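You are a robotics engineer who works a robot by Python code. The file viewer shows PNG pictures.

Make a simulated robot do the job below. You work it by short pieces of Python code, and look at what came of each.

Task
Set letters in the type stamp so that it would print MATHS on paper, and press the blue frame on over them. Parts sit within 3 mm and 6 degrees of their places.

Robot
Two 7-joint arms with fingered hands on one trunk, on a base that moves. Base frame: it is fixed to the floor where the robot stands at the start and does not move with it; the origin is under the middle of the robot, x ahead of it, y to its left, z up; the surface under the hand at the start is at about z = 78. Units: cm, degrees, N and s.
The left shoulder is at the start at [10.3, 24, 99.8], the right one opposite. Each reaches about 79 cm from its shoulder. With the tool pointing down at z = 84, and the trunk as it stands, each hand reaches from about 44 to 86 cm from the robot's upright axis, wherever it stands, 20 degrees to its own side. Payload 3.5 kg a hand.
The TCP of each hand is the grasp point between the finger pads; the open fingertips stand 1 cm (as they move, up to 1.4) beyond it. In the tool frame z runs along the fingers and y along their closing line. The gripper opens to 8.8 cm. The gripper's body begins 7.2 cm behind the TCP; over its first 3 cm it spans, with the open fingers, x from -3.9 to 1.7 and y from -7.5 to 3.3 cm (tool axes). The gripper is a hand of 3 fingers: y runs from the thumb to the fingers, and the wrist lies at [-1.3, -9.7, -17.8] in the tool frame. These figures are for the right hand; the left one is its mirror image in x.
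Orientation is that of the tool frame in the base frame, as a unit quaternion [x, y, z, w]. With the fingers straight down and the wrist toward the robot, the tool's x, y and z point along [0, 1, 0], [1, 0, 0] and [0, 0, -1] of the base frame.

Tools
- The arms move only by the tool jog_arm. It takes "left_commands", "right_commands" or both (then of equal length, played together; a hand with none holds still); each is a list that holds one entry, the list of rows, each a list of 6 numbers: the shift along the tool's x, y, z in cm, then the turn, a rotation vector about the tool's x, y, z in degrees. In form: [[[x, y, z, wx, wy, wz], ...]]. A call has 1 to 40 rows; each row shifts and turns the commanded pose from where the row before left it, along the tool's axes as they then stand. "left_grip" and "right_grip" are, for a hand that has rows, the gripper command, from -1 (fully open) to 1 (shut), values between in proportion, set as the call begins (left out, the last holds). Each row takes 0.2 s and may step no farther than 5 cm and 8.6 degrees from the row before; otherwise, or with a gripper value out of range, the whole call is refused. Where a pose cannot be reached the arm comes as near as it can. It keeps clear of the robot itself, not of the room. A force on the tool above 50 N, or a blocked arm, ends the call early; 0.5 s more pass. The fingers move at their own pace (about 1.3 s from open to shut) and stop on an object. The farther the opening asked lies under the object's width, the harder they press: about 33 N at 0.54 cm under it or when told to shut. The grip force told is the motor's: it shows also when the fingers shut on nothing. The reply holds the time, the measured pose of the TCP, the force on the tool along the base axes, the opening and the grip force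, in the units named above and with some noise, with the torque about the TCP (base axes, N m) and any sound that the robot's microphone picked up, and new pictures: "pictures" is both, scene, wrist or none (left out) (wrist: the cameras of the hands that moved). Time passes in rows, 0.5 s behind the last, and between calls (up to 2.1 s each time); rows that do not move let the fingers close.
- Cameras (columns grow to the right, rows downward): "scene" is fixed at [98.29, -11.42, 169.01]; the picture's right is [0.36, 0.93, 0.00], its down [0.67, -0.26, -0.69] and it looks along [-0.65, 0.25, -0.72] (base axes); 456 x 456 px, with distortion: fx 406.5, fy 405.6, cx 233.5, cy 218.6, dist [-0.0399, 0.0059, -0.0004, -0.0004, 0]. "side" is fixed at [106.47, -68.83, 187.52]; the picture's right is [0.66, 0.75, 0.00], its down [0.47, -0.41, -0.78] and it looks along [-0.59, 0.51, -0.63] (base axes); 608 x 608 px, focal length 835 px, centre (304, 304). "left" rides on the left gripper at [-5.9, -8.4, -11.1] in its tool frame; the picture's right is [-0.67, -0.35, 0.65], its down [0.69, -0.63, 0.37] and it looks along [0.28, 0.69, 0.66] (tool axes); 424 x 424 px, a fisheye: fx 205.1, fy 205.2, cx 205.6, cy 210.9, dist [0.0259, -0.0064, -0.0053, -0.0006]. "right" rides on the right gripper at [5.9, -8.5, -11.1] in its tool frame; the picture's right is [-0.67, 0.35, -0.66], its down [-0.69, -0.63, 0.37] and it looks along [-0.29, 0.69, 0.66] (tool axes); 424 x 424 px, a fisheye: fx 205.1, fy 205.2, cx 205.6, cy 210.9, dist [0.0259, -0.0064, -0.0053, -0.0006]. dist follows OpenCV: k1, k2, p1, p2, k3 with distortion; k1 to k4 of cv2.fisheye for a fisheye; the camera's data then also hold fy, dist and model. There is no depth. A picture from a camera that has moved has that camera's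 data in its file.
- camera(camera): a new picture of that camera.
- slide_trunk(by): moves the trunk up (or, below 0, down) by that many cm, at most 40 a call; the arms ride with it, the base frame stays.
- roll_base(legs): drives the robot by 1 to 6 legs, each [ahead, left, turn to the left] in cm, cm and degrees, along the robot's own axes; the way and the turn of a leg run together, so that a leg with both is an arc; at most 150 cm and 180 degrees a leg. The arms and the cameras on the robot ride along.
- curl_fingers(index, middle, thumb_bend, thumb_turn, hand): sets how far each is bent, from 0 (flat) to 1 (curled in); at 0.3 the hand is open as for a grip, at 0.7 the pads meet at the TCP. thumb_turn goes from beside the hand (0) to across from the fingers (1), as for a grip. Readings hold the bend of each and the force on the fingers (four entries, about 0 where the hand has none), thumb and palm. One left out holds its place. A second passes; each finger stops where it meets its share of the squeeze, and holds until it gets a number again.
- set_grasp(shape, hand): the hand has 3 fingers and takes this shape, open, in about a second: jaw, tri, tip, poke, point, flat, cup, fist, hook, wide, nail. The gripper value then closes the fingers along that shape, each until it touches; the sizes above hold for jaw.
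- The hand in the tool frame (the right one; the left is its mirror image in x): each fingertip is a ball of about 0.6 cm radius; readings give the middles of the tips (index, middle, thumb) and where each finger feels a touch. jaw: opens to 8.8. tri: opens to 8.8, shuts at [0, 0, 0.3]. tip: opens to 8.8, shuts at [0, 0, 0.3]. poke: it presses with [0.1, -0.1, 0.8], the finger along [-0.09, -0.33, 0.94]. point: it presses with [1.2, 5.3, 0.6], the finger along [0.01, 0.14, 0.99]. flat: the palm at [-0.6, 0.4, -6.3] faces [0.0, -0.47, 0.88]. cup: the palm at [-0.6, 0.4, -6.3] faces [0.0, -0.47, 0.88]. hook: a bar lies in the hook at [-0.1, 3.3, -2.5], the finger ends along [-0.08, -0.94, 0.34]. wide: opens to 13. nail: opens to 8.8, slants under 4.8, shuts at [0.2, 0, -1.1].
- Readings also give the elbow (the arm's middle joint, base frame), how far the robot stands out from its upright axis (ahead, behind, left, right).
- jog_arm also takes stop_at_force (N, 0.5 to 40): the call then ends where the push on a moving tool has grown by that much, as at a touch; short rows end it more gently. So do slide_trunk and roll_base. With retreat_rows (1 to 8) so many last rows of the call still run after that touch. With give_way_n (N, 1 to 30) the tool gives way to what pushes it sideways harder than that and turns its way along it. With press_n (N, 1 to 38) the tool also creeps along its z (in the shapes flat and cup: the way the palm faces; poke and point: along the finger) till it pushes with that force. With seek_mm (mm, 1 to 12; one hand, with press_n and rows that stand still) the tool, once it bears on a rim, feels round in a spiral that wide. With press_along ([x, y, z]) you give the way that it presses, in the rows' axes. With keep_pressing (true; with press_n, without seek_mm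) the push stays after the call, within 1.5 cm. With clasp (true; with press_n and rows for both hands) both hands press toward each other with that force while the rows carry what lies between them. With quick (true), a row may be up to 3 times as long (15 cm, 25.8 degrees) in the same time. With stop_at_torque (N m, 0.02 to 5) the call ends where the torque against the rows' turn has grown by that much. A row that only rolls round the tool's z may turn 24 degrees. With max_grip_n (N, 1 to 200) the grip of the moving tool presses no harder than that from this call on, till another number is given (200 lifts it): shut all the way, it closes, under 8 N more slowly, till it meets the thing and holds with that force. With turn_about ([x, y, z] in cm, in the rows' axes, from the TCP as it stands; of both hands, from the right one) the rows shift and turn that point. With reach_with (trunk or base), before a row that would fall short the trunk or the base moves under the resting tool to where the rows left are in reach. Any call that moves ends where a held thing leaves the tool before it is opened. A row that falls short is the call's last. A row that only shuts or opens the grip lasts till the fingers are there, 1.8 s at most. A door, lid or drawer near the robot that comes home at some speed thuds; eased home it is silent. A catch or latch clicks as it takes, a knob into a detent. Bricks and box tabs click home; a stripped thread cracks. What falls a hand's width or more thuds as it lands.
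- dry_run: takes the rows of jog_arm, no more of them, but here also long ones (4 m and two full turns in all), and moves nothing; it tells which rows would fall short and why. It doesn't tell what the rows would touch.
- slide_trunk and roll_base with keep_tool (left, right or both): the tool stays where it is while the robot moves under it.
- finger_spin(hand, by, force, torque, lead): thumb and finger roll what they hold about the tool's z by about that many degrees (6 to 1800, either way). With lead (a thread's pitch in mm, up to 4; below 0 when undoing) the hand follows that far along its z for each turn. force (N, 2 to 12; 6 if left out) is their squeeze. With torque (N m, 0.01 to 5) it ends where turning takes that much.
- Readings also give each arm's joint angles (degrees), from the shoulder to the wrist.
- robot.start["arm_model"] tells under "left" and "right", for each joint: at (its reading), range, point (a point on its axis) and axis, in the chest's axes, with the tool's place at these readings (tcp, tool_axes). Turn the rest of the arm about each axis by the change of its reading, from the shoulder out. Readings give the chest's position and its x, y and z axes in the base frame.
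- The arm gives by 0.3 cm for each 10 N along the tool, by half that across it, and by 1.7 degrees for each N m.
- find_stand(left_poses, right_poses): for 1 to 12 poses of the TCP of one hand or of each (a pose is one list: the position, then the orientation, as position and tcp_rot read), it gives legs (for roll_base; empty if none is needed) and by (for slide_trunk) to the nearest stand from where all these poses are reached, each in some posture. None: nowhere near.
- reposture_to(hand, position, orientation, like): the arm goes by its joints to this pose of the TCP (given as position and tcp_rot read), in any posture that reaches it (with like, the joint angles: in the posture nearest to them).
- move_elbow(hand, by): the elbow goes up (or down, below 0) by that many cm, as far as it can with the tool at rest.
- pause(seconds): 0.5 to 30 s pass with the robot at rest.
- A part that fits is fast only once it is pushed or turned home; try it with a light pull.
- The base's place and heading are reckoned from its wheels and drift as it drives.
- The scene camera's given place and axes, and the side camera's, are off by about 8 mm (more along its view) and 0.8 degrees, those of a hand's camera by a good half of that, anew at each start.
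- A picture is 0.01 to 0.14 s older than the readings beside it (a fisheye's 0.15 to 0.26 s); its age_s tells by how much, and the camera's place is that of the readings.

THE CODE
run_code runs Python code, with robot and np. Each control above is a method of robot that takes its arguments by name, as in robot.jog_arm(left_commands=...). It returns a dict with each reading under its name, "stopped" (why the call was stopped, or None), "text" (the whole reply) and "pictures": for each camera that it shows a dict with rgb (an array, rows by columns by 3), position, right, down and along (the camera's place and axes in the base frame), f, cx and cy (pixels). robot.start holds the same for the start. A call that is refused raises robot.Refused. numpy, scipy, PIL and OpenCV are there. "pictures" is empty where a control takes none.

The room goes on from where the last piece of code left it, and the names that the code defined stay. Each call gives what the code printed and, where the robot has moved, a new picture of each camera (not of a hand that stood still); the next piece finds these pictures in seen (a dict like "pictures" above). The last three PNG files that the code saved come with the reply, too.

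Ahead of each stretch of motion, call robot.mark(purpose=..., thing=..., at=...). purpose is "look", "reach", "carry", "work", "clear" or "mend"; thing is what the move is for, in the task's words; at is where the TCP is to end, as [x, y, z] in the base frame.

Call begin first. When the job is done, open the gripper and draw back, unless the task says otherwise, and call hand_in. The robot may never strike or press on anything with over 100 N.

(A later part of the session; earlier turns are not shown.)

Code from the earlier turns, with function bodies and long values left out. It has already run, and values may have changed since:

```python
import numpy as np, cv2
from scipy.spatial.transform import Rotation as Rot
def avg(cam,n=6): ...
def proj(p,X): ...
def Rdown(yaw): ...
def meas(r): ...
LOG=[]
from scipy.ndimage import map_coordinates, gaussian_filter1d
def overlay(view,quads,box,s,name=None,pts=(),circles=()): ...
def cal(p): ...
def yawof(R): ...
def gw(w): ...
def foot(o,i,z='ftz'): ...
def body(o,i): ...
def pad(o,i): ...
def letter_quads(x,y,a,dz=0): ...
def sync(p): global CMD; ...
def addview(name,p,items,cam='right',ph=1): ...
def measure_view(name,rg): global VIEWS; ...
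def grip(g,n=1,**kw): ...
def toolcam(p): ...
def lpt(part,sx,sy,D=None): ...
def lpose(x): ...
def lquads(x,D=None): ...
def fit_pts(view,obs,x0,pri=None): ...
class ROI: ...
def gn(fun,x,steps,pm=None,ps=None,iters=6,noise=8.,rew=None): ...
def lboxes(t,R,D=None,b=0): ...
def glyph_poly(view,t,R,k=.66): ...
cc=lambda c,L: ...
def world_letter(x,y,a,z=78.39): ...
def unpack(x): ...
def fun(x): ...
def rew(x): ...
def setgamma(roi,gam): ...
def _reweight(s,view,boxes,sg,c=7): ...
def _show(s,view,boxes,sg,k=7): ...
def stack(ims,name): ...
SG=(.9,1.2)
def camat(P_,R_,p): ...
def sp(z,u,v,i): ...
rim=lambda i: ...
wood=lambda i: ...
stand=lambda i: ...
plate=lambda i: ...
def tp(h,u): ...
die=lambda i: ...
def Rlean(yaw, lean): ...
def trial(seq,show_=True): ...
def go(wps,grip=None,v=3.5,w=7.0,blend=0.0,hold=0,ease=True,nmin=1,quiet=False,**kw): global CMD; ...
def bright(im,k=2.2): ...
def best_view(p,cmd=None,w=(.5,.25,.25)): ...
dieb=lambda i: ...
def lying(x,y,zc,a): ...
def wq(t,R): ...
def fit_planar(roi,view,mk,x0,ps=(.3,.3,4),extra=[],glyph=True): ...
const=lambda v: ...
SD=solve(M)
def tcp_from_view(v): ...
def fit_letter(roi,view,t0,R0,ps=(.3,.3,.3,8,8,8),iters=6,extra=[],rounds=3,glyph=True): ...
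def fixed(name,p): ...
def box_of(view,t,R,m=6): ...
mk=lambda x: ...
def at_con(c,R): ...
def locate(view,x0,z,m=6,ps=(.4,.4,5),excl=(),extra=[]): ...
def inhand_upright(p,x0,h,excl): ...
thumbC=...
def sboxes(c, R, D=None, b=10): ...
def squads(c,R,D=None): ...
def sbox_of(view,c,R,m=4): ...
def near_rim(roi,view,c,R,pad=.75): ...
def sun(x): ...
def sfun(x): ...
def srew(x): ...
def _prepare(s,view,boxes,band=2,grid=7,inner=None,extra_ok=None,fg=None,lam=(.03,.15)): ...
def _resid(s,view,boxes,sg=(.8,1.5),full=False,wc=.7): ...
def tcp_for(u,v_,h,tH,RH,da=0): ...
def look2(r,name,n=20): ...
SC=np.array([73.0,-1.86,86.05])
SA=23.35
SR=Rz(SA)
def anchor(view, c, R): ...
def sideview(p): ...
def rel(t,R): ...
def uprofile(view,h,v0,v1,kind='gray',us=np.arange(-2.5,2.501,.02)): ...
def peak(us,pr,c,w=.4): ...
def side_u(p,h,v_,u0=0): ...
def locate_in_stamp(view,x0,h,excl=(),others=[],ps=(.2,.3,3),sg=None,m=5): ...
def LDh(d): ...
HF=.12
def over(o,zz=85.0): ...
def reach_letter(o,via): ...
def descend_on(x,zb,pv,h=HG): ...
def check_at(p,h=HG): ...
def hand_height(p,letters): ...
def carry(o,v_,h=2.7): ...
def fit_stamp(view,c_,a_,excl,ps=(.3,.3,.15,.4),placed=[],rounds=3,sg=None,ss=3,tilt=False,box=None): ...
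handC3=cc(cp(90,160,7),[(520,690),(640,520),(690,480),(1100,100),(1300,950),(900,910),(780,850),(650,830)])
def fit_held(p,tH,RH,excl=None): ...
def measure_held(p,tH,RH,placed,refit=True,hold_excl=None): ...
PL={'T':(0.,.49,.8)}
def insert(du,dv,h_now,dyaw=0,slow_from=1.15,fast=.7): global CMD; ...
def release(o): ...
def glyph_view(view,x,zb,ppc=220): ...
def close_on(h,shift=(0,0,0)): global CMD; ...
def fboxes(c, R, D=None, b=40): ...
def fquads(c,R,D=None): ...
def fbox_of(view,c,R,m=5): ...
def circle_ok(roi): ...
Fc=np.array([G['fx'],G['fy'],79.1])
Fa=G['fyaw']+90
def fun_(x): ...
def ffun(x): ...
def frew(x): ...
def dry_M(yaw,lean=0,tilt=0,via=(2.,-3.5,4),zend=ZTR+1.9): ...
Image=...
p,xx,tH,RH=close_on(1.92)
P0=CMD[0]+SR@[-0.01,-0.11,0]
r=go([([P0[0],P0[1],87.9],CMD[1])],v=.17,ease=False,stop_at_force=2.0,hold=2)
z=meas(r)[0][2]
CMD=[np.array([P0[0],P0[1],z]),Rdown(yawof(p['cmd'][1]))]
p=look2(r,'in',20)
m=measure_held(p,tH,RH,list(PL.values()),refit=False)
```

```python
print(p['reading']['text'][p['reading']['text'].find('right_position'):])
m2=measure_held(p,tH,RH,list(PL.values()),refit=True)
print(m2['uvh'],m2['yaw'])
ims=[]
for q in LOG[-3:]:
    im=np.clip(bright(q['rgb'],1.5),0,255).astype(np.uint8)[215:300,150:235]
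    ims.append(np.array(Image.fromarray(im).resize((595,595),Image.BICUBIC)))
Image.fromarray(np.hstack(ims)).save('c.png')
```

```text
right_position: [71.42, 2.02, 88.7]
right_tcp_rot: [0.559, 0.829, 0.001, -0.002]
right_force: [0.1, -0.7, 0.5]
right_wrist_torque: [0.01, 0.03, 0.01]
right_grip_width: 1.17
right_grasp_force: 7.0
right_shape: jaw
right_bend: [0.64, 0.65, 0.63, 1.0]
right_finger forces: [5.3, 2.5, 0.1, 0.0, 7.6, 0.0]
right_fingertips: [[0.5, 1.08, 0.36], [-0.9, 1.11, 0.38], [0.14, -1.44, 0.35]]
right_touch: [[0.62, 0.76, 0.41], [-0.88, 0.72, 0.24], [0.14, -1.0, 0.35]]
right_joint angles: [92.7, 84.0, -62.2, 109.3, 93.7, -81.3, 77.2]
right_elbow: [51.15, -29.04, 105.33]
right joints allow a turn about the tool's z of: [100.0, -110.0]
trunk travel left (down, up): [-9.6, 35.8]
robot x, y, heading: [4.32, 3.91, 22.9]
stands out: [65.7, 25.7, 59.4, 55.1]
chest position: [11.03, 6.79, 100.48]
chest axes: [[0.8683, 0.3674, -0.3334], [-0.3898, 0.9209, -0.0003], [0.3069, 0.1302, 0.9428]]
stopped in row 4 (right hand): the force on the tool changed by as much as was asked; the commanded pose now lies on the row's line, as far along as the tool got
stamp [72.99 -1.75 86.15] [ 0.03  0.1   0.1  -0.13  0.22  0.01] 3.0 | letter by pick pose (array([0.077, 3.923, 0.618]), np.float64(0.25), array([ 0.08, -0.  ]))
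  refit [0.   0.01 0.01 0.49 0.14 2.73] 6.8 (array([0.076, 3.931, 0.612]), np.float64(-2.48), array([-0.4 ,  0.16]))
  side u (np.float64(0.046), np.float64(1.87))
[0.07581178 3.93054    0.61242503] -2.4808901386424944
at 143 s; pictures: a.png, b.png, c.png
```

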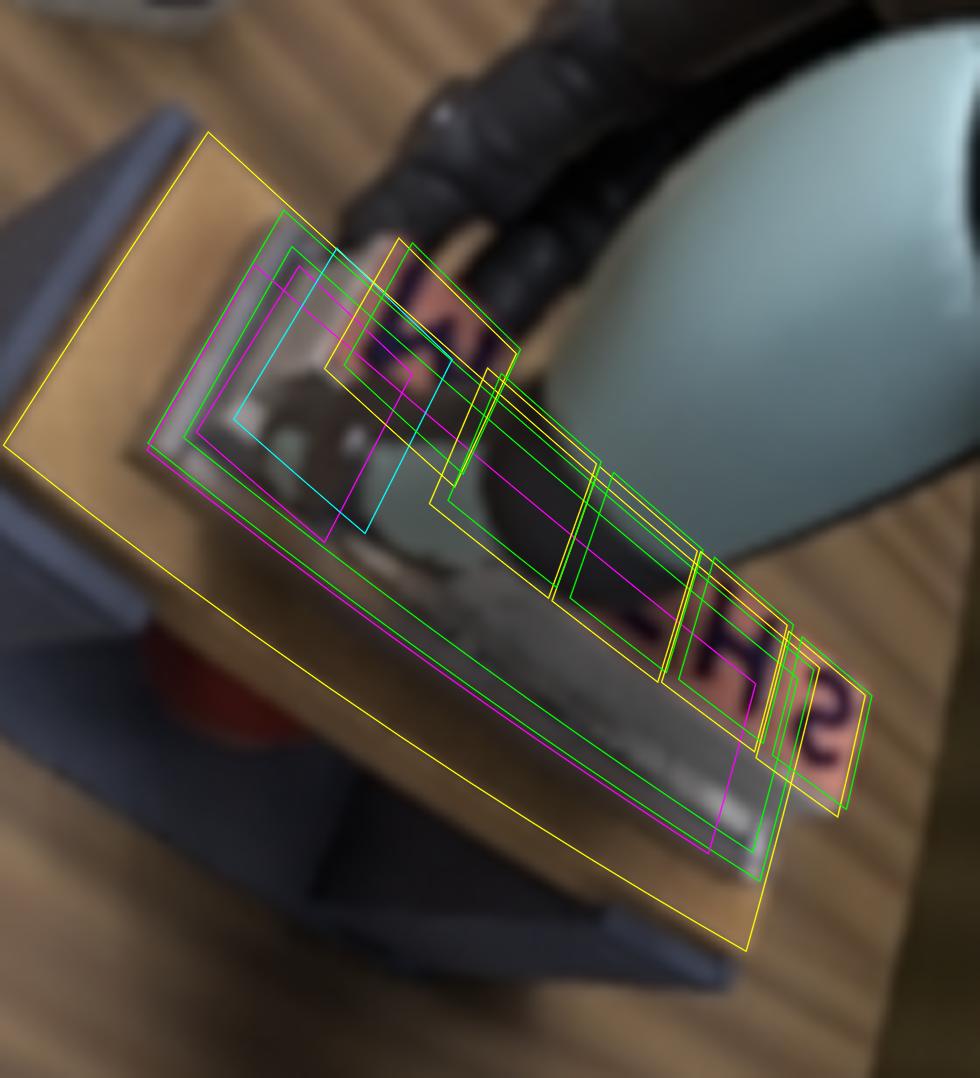

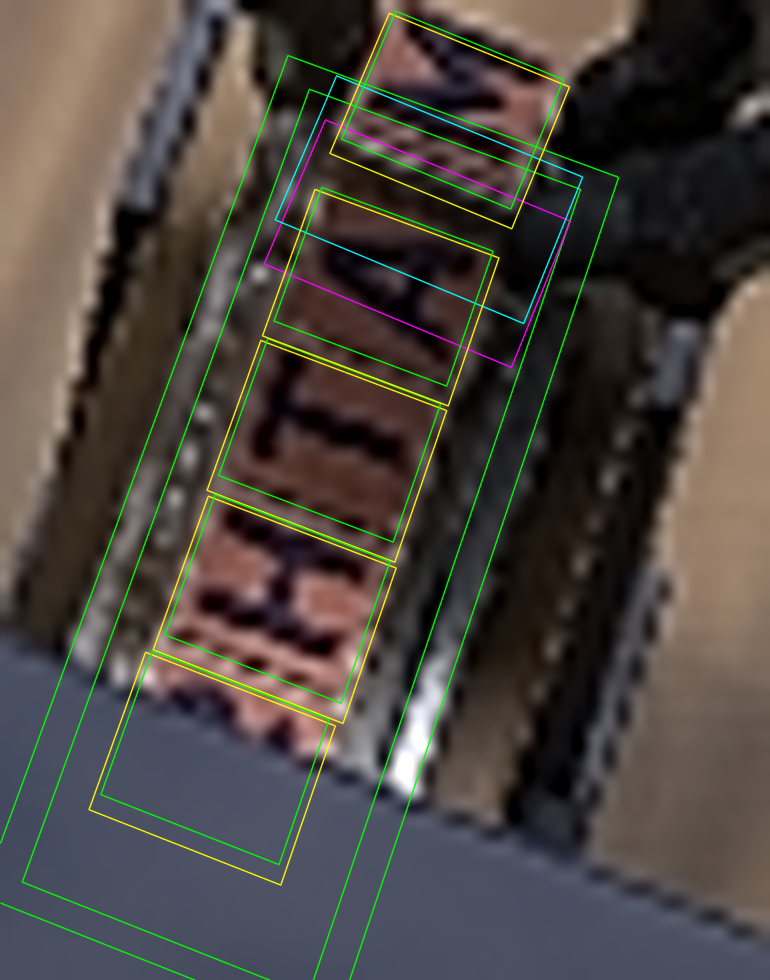

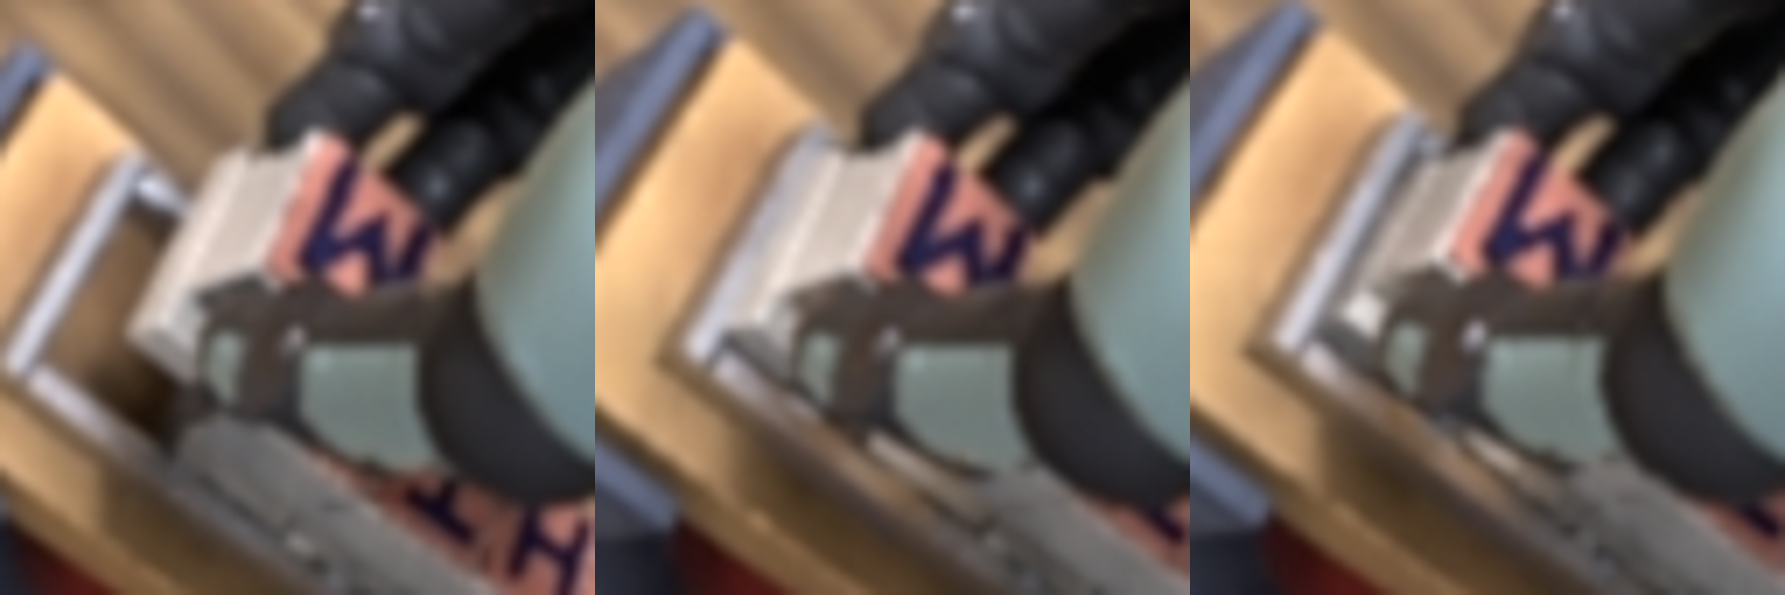

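```python
def fit_held2(p,tH,RH,x0=None,ps=(.08,.05,.03,2,8,3),excl=None,extra=None):
    v=toolcam(p); roi=ROI(p,box_of(v,tH,RH,6),excl=excl or [thumbC]); setgamma(roi,2.2)
    piv=np.array([-.05,tH[1],.33]); x=np.zeros(6) if x0 is None else np.array(x0,float)
    def tr(x):
        Z=Rot.from_rotvec(np.radians(x[3:])).as_matrix(); return piv+Z@(tH-piv)+x[:3],Z@RH
    ex=extra or []
    for k in range(4):
        roi.prepare(v,lboxes(*tr(x))+ex,inner=[glyph_poly(v,*tr(x),.72)],grid=5)
        x,sd=gn(lambda x:roi.resid(v,lboxes(*tr(x))+ex,SG),x,[.025]*3+[1.]*3,np.zeros(6),list(ps),6,rew=lambda x:roi.reweight(v,lboxes(*tr(x))+ex,SG))
    return tr(x),x,roi.reweight(v,lboxes(*tr(x))+ex,SG)
def stamp_in_tool(q):
    v=cal(best_view(q)); (c,R),x_,sd,rms,im=fit_stamp(v,SC,SA,[handC3],ps=(.25,.25,.2,.4),tilt=True,placed=list(PL.values()))
    va=anchor(v,c,R); P_,RT=tcp_from_view(va)
    bx_=sboxes(SC,SR)
    for i,(u,v_,da) in enumerate(PL.values()): bx_+=lboxes(SC+SR@[u,v_,HF],Rdown(SA+da),b=20+3*i)
    return va,P_,RT,[(b,RT.T@(c_-P_),RT.T@R_,h_) for b,c_,R_,h_ in bx_]
ims=[]
for q in LOG[-3:]:
    va,P_,RT,ex=stamp_in_tool(q)
    print('TCP in stamp',(SR.T@(P_-SC)).round(3))
    for a0 in (-8,0,8):
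        (t2,R2),x_,rms=fit_held2(q,tH,RH,[0,0,0,0,a0,0],extra=ex)
        print(a0,x_.round(2),round(rms,2),rel(P_+RT@t2,RT@R2))
    vv=toolcam(q); vv['rgb']=bright(vv['rgb'],1.4)
    ims.append(np.array(overlay(vv,wq(t2,R2),(150,215,235,300),7)))
Image.fromarray(np.hstack(ims).astype(np.uint8)).save('c.png')
```

```text
TCP in stamp [0.11  4.214 4.605]
-8 [ 0.    0.02 -0.01  2.55  1.44  0.04] 5.61 (array([-0.06 ,  3.968,  2.686]), np.float64(-0.33), array([-2.11,  1.32]))
0 [-0.01  0.02 -0.03  3.28  2.68  0.17] 5.52 (array([-0.083,  3.994,  2.706]), np.float64(-0.42), array([-2.8 ,  2.58]))
8 [-0.02  0.04 -0.    3.49  2.79  0.25] 5.52 (array([-0.073,  3.985,  2.681]), np.float64(-0.49), array([-3.01,  2.7 ]))
TCP in stamp [0.162 4.375 2.743]
-8 [-0.01  0.02  0.04  0.23 -3.31  1.34] 4.68 (array([0.035, 3.997, 0.8  ]), np.float64(-1.2), array([-0.26, -3.19]))
0 [ 0.   -0.01  0.    0.89  0.24  1.37] 4.73 (array([-0.013,  4.107,  0.821]), np.float64(-1.21), array([-0.8 ,  0.39]))
8 [-0.02  0.    0.01  3.88  5.68  0.71] 4.62 (array([-0.074,  4.233,  0.804]), np.float64(-0.36), array([-3.64,  5.89]))
TCP in stamp [0.208 4.208 2.538]
-8 [ 0.1  -0.03  0.    1.28 -5.3   4.11] 5.14 (array([-0.013,  3.879,  0.644]), np.float64(-3.92), array([-1.48, -5.22]))
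0 [ 0.01  0.   -0.02  1.26 -0.15  2.5 ] 6.26 (array([0.033, 3.933, 0.641]), np.float64(-2.25), array([-1.18, -0.1 ]))
8 [ 0.08 -0.06  0.03  3.7   5.94  1.18] 5.45 (array([-0.085,  4.173,  0.576]), np.float64(-0.74), array([-3.43,  6.03]))
at 143 s; pictures: c.png
```

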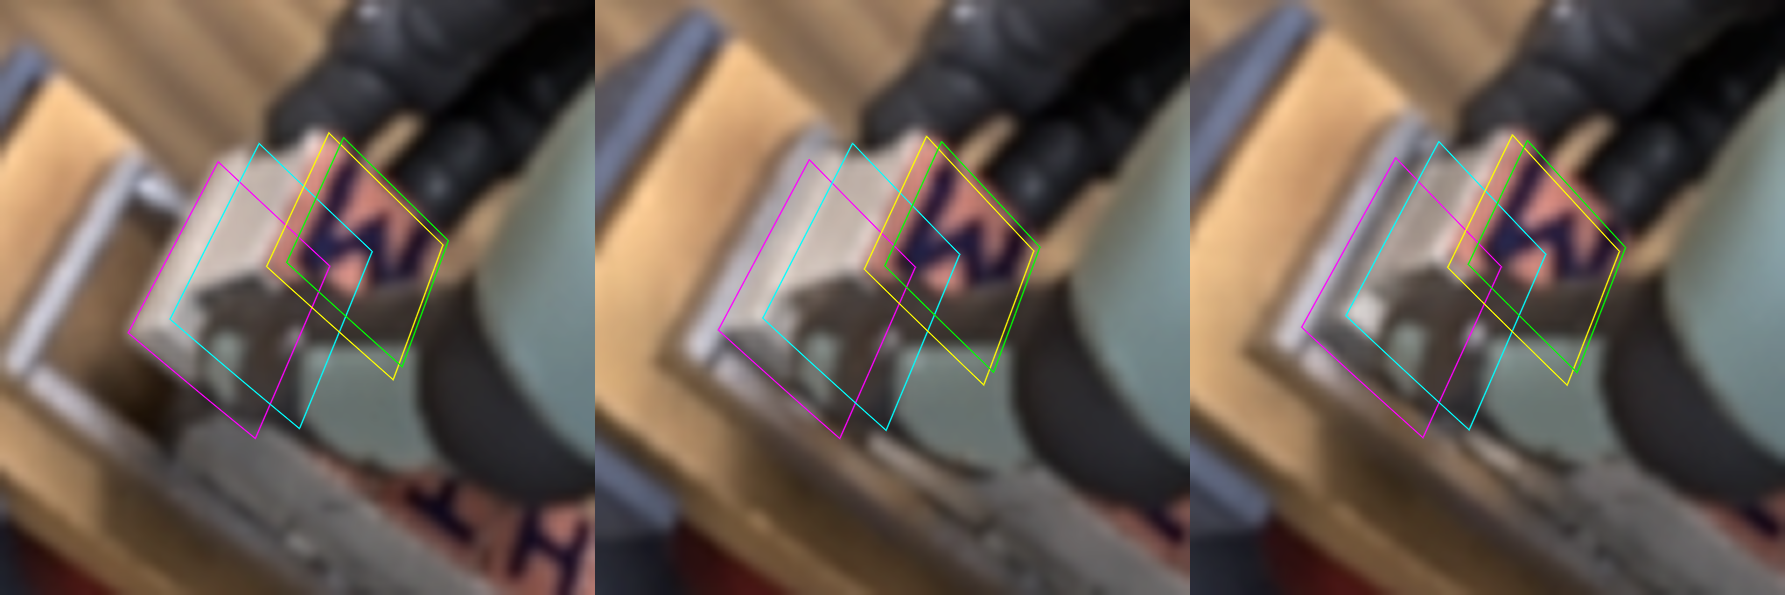

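```python
from PIL import ImageDraw
def rectify(view,o,ex,ey,nx,ny,res=.02):
    X,Y=np.meshgrid(np.arange(nx)*res,np.arange(ny)*res)
    Pw=o+X[...,None]*ex+Y[...,None]*ey
    uv=proj(view,Pw.reshape(-1,3))
    im=np.stack([map_coordinates(view['rgb'][...,c].astype(float),[uv[:,1],uv[:,0]],order=3,mode='nearest') for c in range(3)],-1)
    return im.reshape(ny,nx,3)
now=look2(p['reading'],'in2',40)
Q=[LOG[-4],LOG[-3],LOG[-1]]; print([q['name'] for q in Q])
side_ims=[];top_ims=[]
for q in Q:
    v=toolcam(q)
    side_ims.append(rectify(v,np.array([tH[0]+1.0,-2.0,-1.0]),np.array([0,1.,0]),np.array([0,0,1.]),200,220))
    top_ims.append(rectify(v,np.array([tH[0]+1.7,tH[1]+1.7,tH[2]-2.25]),np.array([-1.,0,0]),np.array([0,-1.,0]),170,170))
A=np.clip(np.hstack(side_ims)*1.5,0,255).astype(np.uint8); Image.fromarray(A).resize((A.shape[1]*3,A.shape[0]*3),Image.BICUBIC).save('a.png')
A=np.clip(np.hstack(top_ims)*1.5,0,255).astype(np.uint8); Image.fromarray(A).resize((A.shape[1]*3,A.shape[0]*3),Image.BICUBIC).save('b.png')
import matplotlib
```

```text
['Mhover', 'in', 'in2']
Traceback (most recent call last):
  File "code100", line 17, in <module>
    import matplotlib
ModuleNotFoundError: No module named 'matplotlib'
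at 143 s; pictures: a.png, b.png
```

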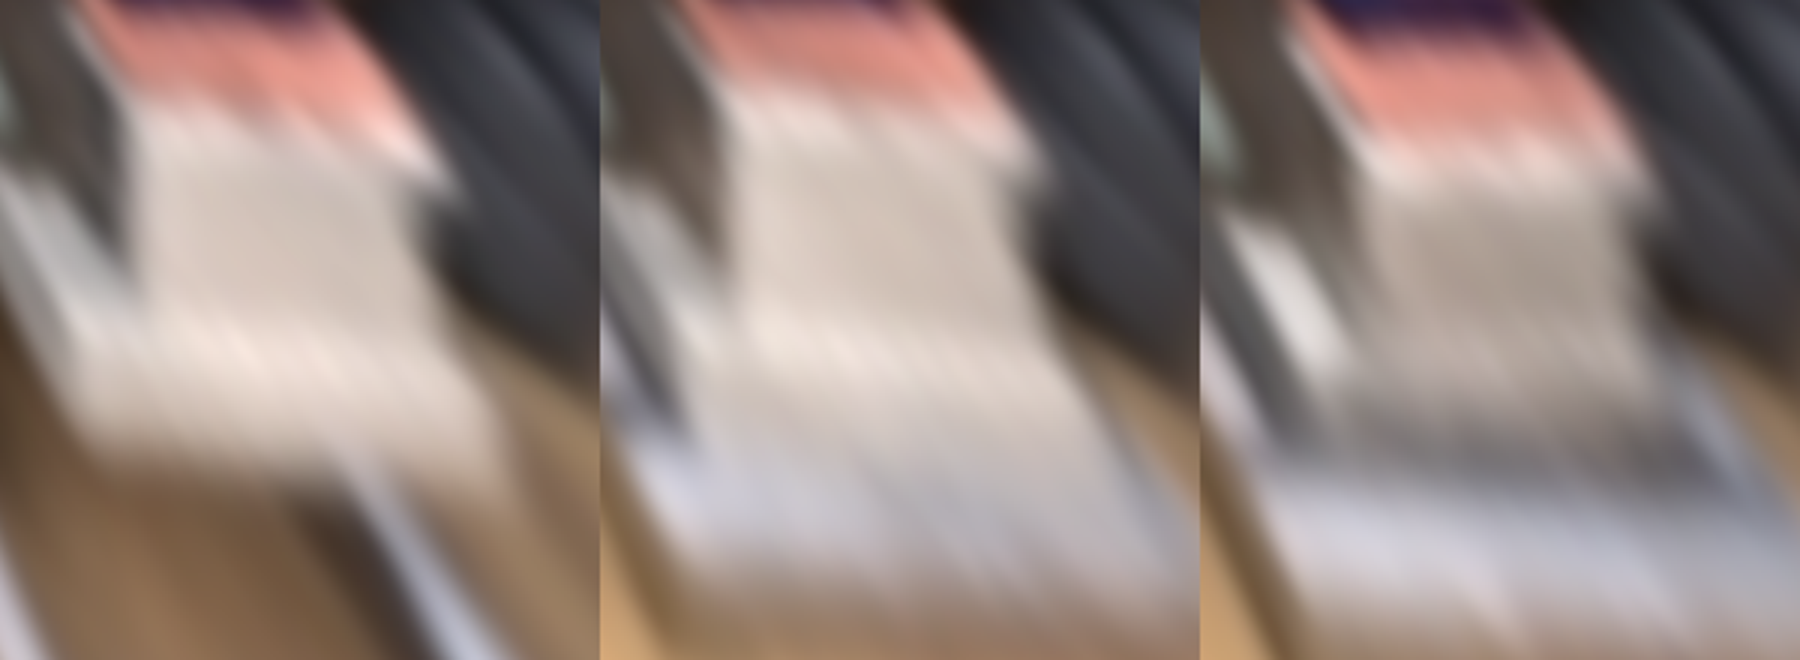

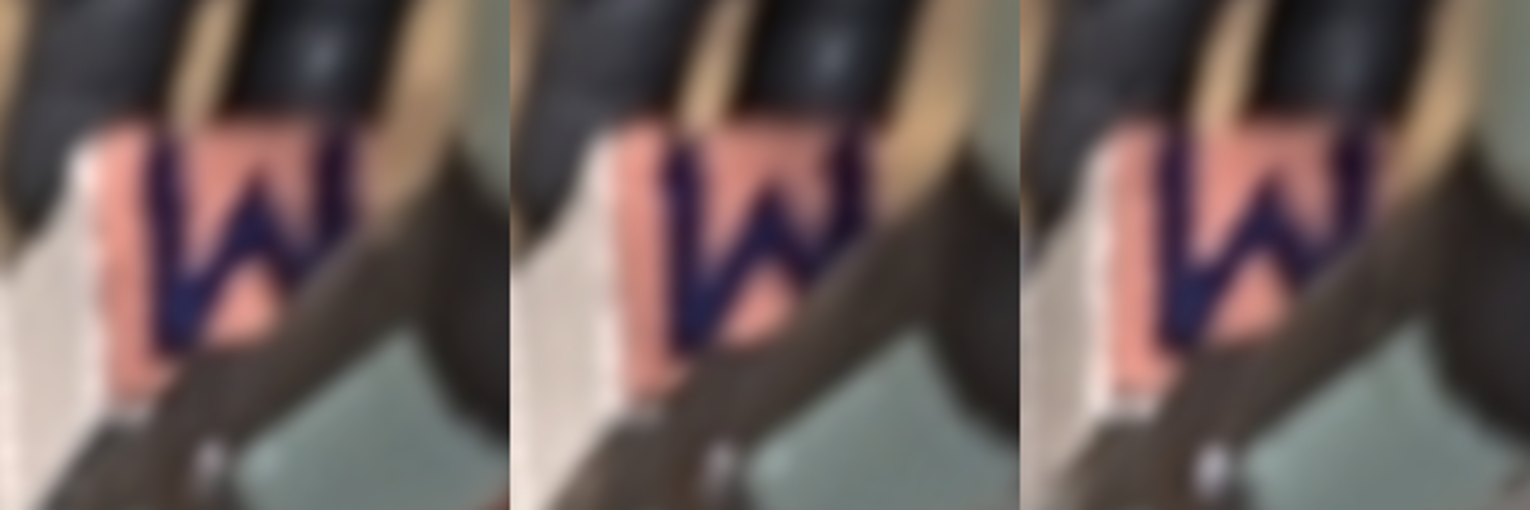

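```python
P0=CMD[0]+SR@[-0.05,0.07,0]
Rk=CMD[1].copy()
r=go([(P0-[0,0,.03],Rk),([P0[0],P0[1],87.9],Rk)],v=.15,ease=False,stop_at_force=3.0,hold=2)
z=meas(r)[0][2]; CMD=[np.array([P0[0],P0[1],z]),Rk]
p=look2(r,'in',24)
m=measure_held(p,tH,RH,list(PL.values()),refit=False)
print(m['uvh'],m['yaw'])
im=np.clip(bright(p['rgb'],1.5),0,255).astype(np.uint8)[205:325,140:270]
Image.fromarray(im).resize((130*7,120*7),Image.BICUBIC).save('c.png')
```

```text
t 144.5 stopped stopped in row 7 (right hand): the force on the tool changed by as much as was asked; the commanded pose now lies on the row's line, as far along as the tool got pos [71.3   2.17 88.25] cmd [71.3   2.17 88.25] yaw 22.0 z [-0.002  0.004 -1.   ] F [0.7, -0.2, 0.4] w 1.05 gf 6.7
   tips [[0.52, 1.01, 0.48], [-0.9, 1.11, 0.38], [-0.05, -1.57, 0.28]] ff [5.8, 2.8, 0.1, 0.0, 8.3, 0.0] q [92.0, 84.0, -62.3, 109.8, 92.7, -80.7, 77.7] el [50.71, -29.04, 104.71]
   >> right_touch: [[0.5, 0.71, 0.55], [-0.97, 0.79, 0.27], [-0.04, -1.22, 0.26]]
   >> right joints allow a turn about the tool's z of: [100.0, -110.0]
   >> stopped in row 7 (right hand): the force on the tool changed by as much as was asked; the commanded pose now lies on the row's line, as far along as the tool got
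stamp [73.01 -1.73 86.18] [ 0.06  0.12  0.13  0.23  0.16 -0.04] 2.6 | letter by pick pose (array([0.056, 4.007, 0.109]), np.float64(-0.12), array([0.05, 0.06]))
  side u (np.float64(-0.08), np.float64(1.86))
[0.05562849 4.00667184 0.10931197] -0.12154749734886897
at 144 s; pictures: scene, right, side, a.png, b.png, c.png
```

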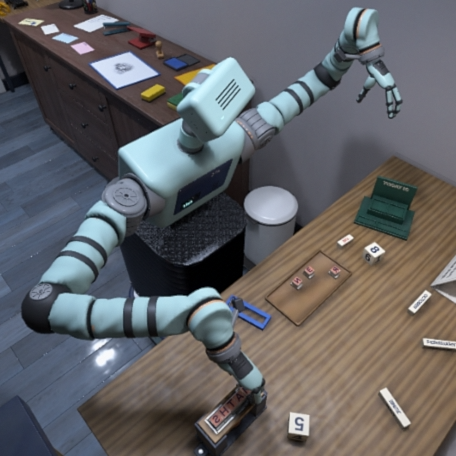

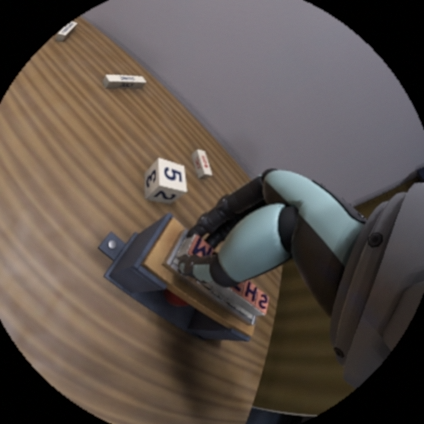

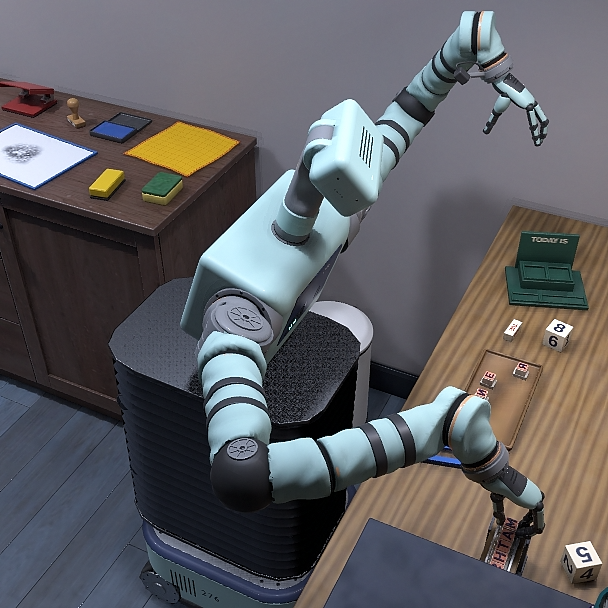

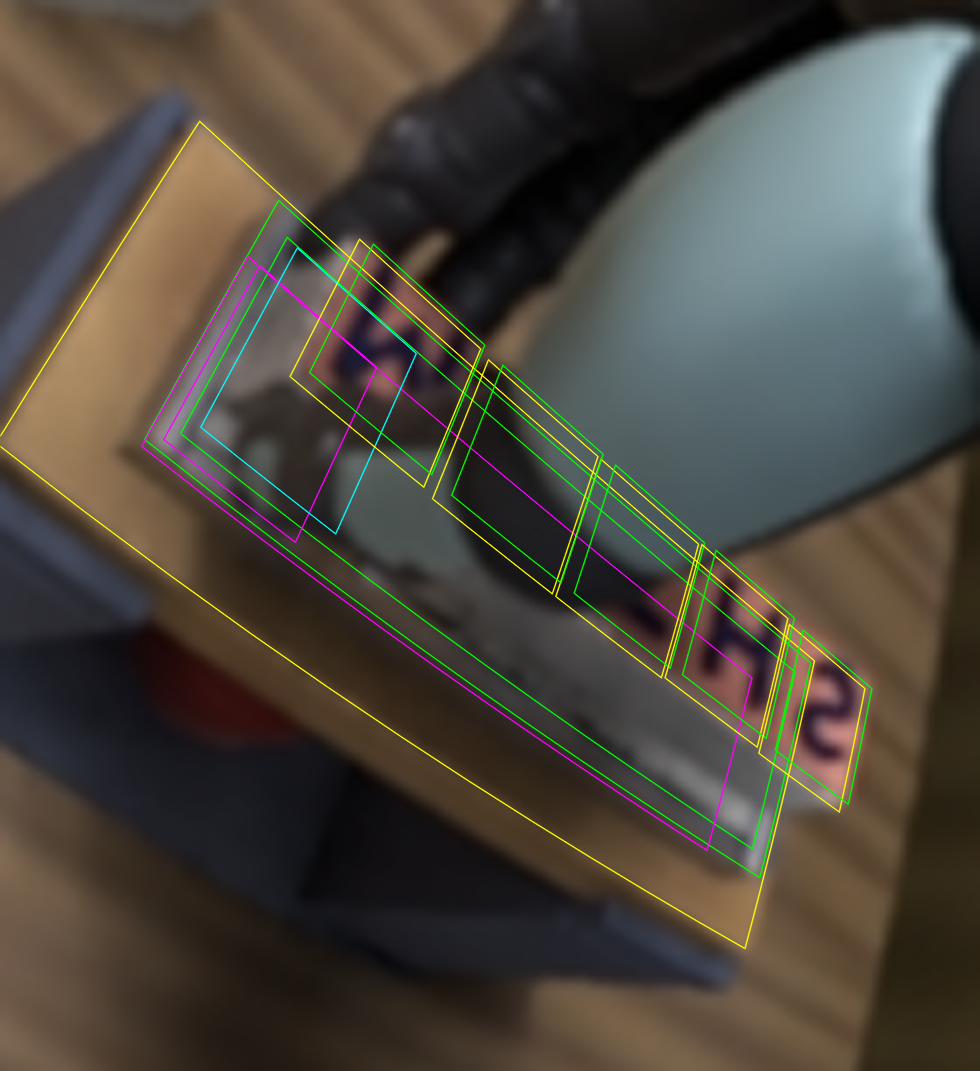

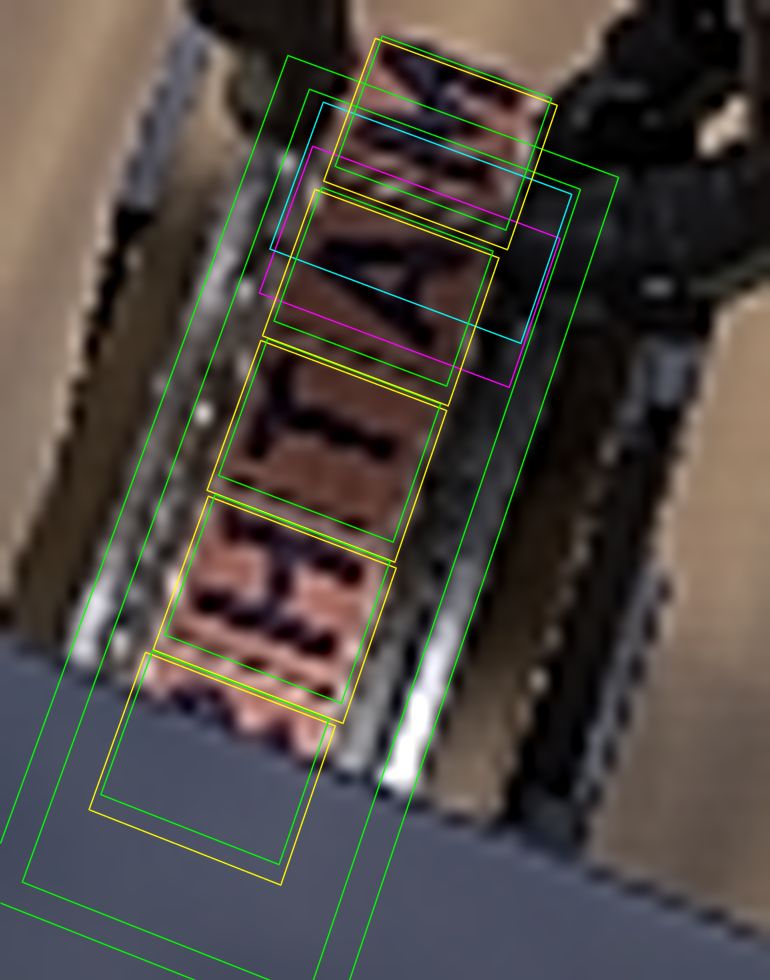

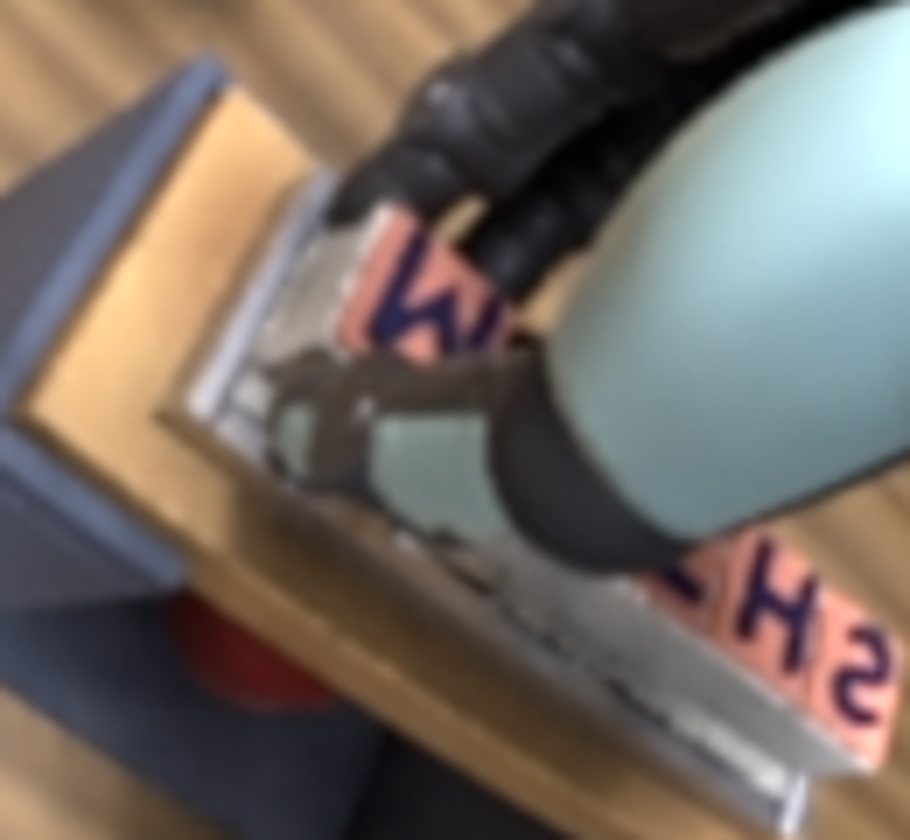

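```python
robot.mark(purpose="clear",thing="letter M",at=(CMD[0]+[0,0,3.5]).round(1).tolist())
r=robot.jog_arm(right_commands=[[[0.]*6]],right_grip=gw(3.0))
r=go([(CMD[0]+[0,0,3.5],CMD[1])],v=1.6,hold=1)
PL['M']=(0,4.0,0)
p=look2(r,'row',30); prow=p
sc=avg('scene',20); sd_=avg('side',20)
Image.fromarray(np.clip(sc['rgb'],0,255).astype(np.uint8)[365:456,185:280]).resize((950,910),Image.BICUBIC).save('a.png')
Image.fromarray(np.clip(sd_['rgb'],0,255).astype(np.uint8)[495:590,465:550]).resize((850,950),Image.BICUBIC).save('b.png')
Image.fromarray(np.clip(bright(p['rgb'],1.3),0,255).astype(np.uint8)[205:345,120:270]).resize((150*7,140*7),Image.BICUBIC).save('c.png')
```

```text
t 146.9 stopped None pos [71.34  1.97 91.71] cmd [71.54  2.33 91.75] yaw 22.0 z [-0.002  0.004 -1.   ] F [0.0, 0.5, 0.5] w 3.03 gf 0.1
   tips [[0.5, 2.12, 0.41], [-0.97, 2.07, 0.26], [0.03, -2.21, 0.19]] ff [0.0, 0.0, 0.0, 0.0, 0.0, 0.0] q [96.0, 84.4, -61.0, 108.1, 98.4, -85.2, 76.7] el [50.33, -28.96, 105.97]
   >> right joints allow a turn about the tool's z of: [100.0, -100.0]
at 147 s; pictures: scene, right, side, a.png, b.png, c.png
```

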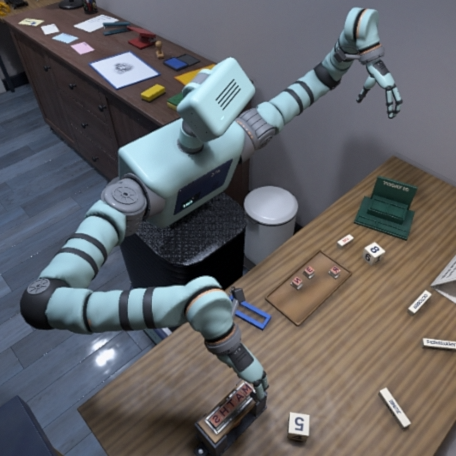

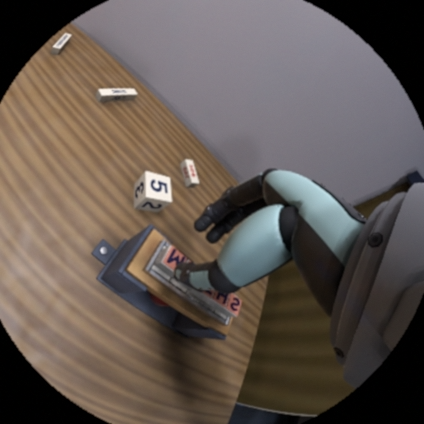

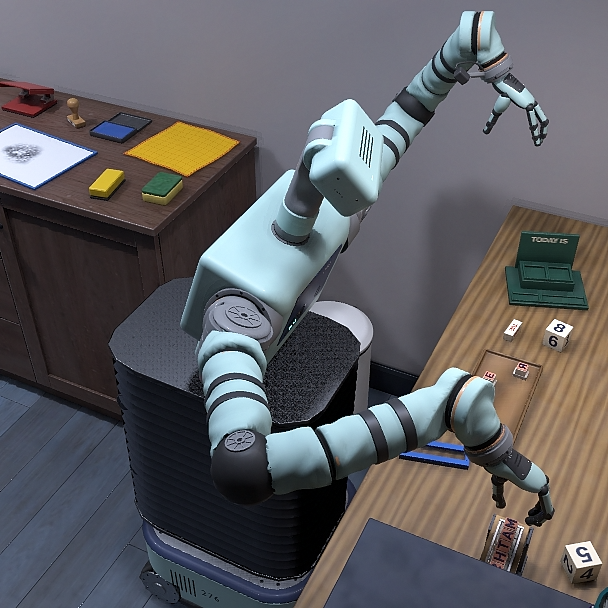

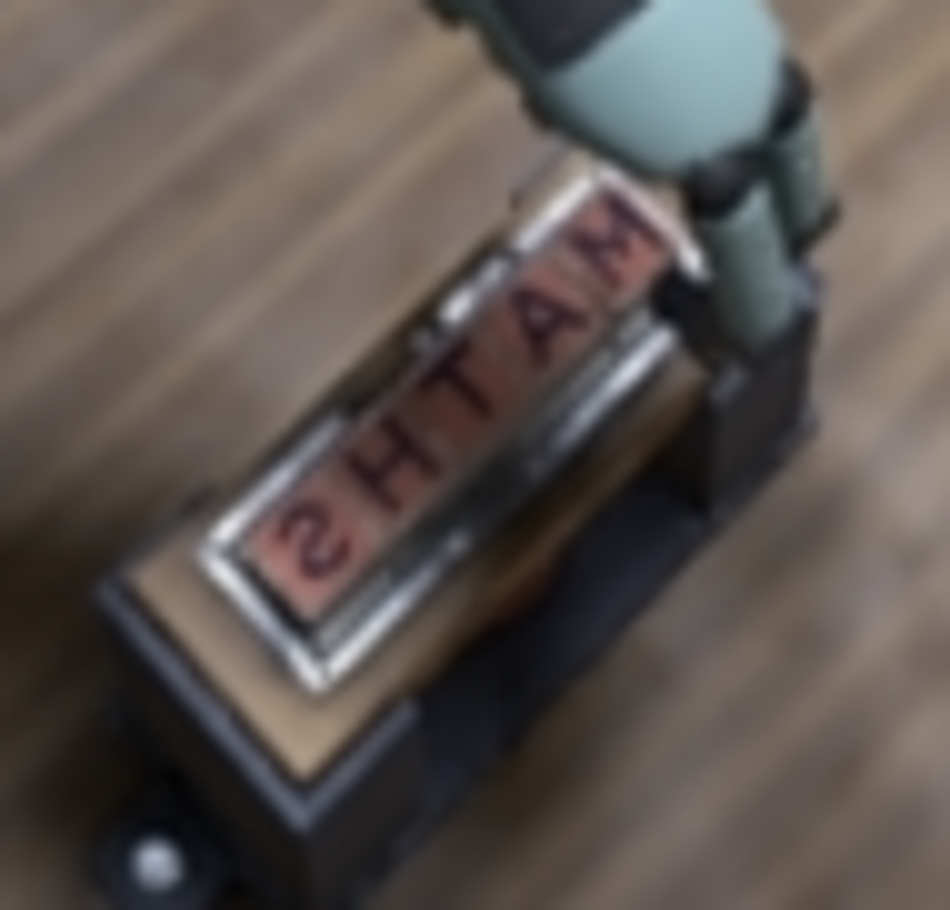

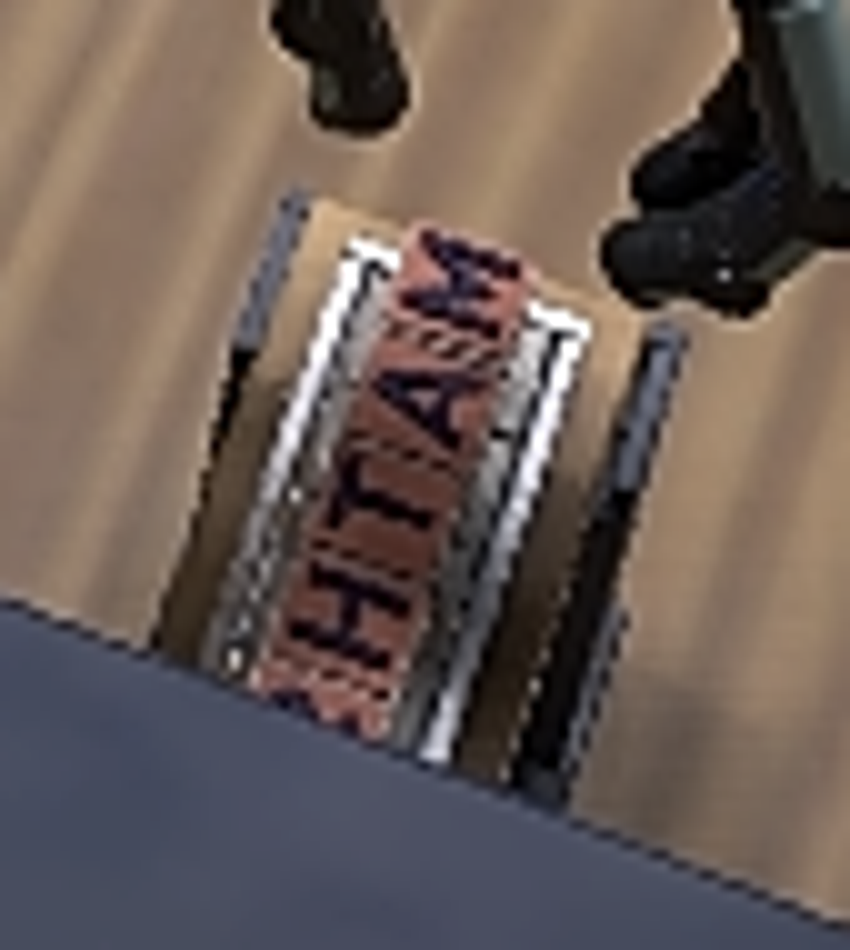

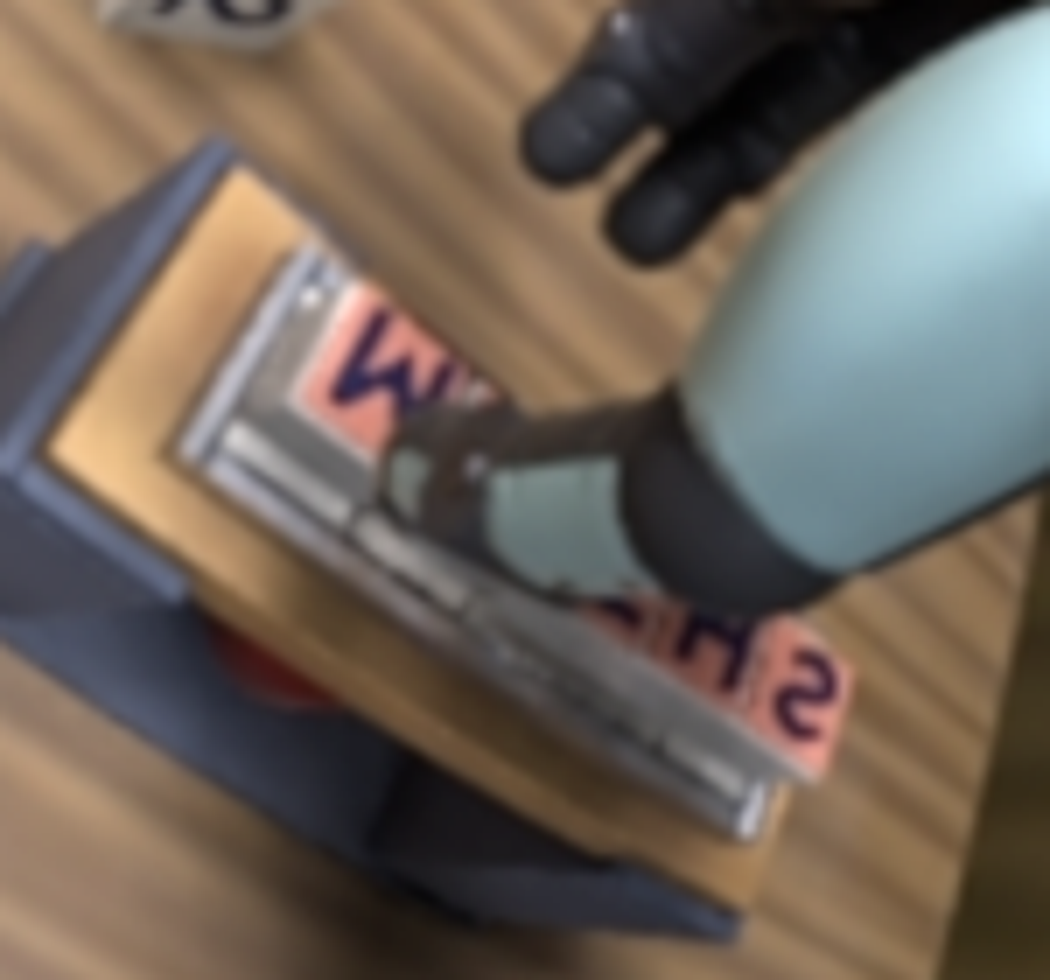

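```python
s=sideview(avg('side',30))
for o,(u,v_,da) in PL.items():
    try: print(o,side_u(s,HF,v_,0))
    except Exception as e: print(o,e)
print(Fc,Fa,SD if 'SD' in globals() else None)
```

```text
T (np.float64(-0.022), np.float64(1.78))
H (np.float64(-0.014), np.float64(1.85))
S (np.float64(-0.049), np.float64(1.98))
A (np.float64(-0.039), np.float64(1.9))
M (np.float64(-0.05), np.float64(1.83))
[50.09547201 10.52640282 79.1       ] 126.77583075185498 {'lz': np.float64(0.11385536098365344), 'lu': np.float64(0.00487997889395642), 'lv': np.float64(0.005431903155598726), 'fx': np.float64(0.058013597636476566), 'fy': np.float64(0.06398495181351158), 'fz': np.float64(0.11864075418517062), 'fyaw': np.float64(0.1926637991261865), 'fL': np.float64(0.01852816776443653), 'fW': np.float64(0.00823071070464103), 'fl': np.float64(0.02150748499820638), 'fw': np.float64(0.011944404776517975), 'Tx': np.float64(0.059635414957585495), 'Ty': np.float64(0.06541358609739546), 'Ta': np.float64(0.5383738421914128), 'Sx': np.float64(0.060535265935962354), 'Sy': np.float64(0.06308381778943677), 'Sa': np.float64(0.9293856028312927), 'Nx': np.float64(0.06810504006697098), 'Ny': np.float64(0.07125034522390311), 'Na': np.float64(0.9355805074769544), 'Hx': np.float64(0.0718183728210216), 'Hy': np.float64(0.06979058503196797), 'Ha': np.float64(1.292329618125564), 'Ex': np.float64(0.07690836099089042), 'Ey': np.float64(0.0800270256843128), 'Ea': np.float64(1.278374733756839), 'Ax': np.float64(0.08114634740370757), 'Ay': np.float64(0.07899918550832687), 'Aa': np.float64(1.4544796959413429), 'Rx': np.float64(0.08951044404532009), 'Ry': np.float64(0.0892496424218604), 'Ra': np.float64(1.4247437881202152), 'Mx': np.float64(0.08812365900826012), 'My': np.float64(0.09207358946764535), 'Ma': np.float64(1.6678449601804122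), 'scene0': np.float64(0.32574793287866427), 'scene1': np.float64(0.3555230008327064), 'scene2': np.float64(0.2520228168831581), 'scene3': np.float64(0.19121843659616153), 'scene4': np.float64(0.1900142778142123), 'scene5': np.float64(0.1669815008550022), 'side0': np.float64(0.4311433756659177), 'side1': np.float64(0.3230367879727378), 'side2': np.float64(0.37751170511682314), 'side3': np.float64(0.12545149636560823), 'side4': np.float64(0.1722374641202236), 'side5': np.float64(0.15638150638068746), 'left0': np.float64(0.17794491728272938), 'left1': np.float64(0.1568313673039851), 'left2': np.float64(0.19660715386674132), 'left3': np.float64(0.17761849645633854), 'left4': np.float64(0.18774473547908108), 'left5': np.float64(0.14222642423484055), 'right0': np.float64(0.055663054768936335), 'right1': np.float64(0.06093653235718765), 'right2': np.float64(0.09901993827066956), 'right3': np.float64(0.1407684689024898), 'right4': np.float64(0.13090260258843164), 'right5': np.float64(0.14343441108845978), 'odo0': np.float64(0.08643009818336254), 'odo1': np.float64(0.11036329714880858), 'odo2': np.float64(0.09129881653402216), 'r1_0': np.float64(0.07573896749726425), 'r1_1': np.float64(0.08316079008657136), 'r1_2': np.float64(0.08436206003382293), 'r1_3': np.float64(0.11340235981155075), 'r1_4': np.float64(0.1094233427627118), 'r1_5': np.float64(0.09502694397582953), 'r2_0': np.float64(0.07877976919143222), 'r2_1': np.float64(0.07639905932643627), 'r2_2': np.float64(0.060918816319768254), 'r2_3': np.float64(0.12991512335325084), 'r2_4': np.float64(0.13100005083589206), 'r2_5': np.float64(0.11053995997017625), 'r3_0': np.float64(0.08302830192990533), 'r3_1': np.float64(0.06549539564635776), 'r3_2': np.float64(0.06226925449864759), 'r3_3': np.float64(0.13062675197763546), 'r3_4':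 np.float64(0.20768696500846193), 'r3_5': np.float64(0.11603846271874521), 'ftz': np.float64(0.12365034380843601), 'fu': np.float64(0.020565747796200358), 'fv': np.float64(0.021133554766092487), 'bz': np.float64(0.11801977105983938), 'bu': np.float64(0.016753530767611133), 'bv': np.float64(0.01738561374231236), 'fbz': np.float64(0.15189447440650336), 'r4_0': np.float64(0.07193990584597802), 'r4_1': np.float64(0.06729248960486918), 'r4_2': np.float64(0.06290304267175024), 'r4_3': np.float64(0.13170753218033535), 'r4_4': np.float64(0.1368678329615721), 'r4_5': np.float64(0.12833521010773202), 'r7_0': np.float64(0.06965525756871718), 'r7_1': np.float64(0.08857994915084527), 'r7_2': np.float64(0.08144241031367601), 'r7_3': np.float64(0.14920146737994466), 'r7_4': np.float64(0.11979906663475032), 'r7_5': np.float64(0.09778043728037916), 'sx': np.float64(0.08638705780447475), 'sy': np.float64(0.0926237908440386), 'sa': np.float64(0.22753986665326323), 'rz': np.float64(0.11617696944838461), 'ru': np.float64(0.01986093234412332), 'rv': np.float64(0.026894457034005743), 'wz': np.float64(0.12214400589093621), 'wu': np.float64(0.02832022843813781), 'wv': np.float64(0.03441128298942602), 'kz': np.float64(0.1281016445409028), 'ku': np.float64(0.04296201608848319), 'kv': np.float64(0.04718248246669398), 'pz': np.float64(0.15989162414246502), 'pu': np.float64(0.045938950896602264), 'pv': np.float64(0.059443825081685484), 'tx': np.float64(0.09578040996107846), 'ty': np.float64(0.1203567985886445), 'tz': np.float64(0.20885567659423446), 'ta': np.float64(1.1252584985204637), 'dx': np.float64(0.08788052533785942), 'dy': np.float64(0.0929996758213346), 'dz': np.float64(0.1321941181900929), 'da': np.float64(0.3590127768993958), 'dh': np.float64(0.014053435871059663), 'r8_0': np.float64(0.09249091230297801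), 'r8_1': np.float64(0.08099124186088073), 'r8_2': np.float64(0.08924935681330251), 'r8_3': np.float64(0.1401473159571931), 'r8_4': np.float64(0.1473912456220857), 'r8_5': np.float64(0.1405201589188722)}
at 147 s; pictures: none, as the robot has not moved
```

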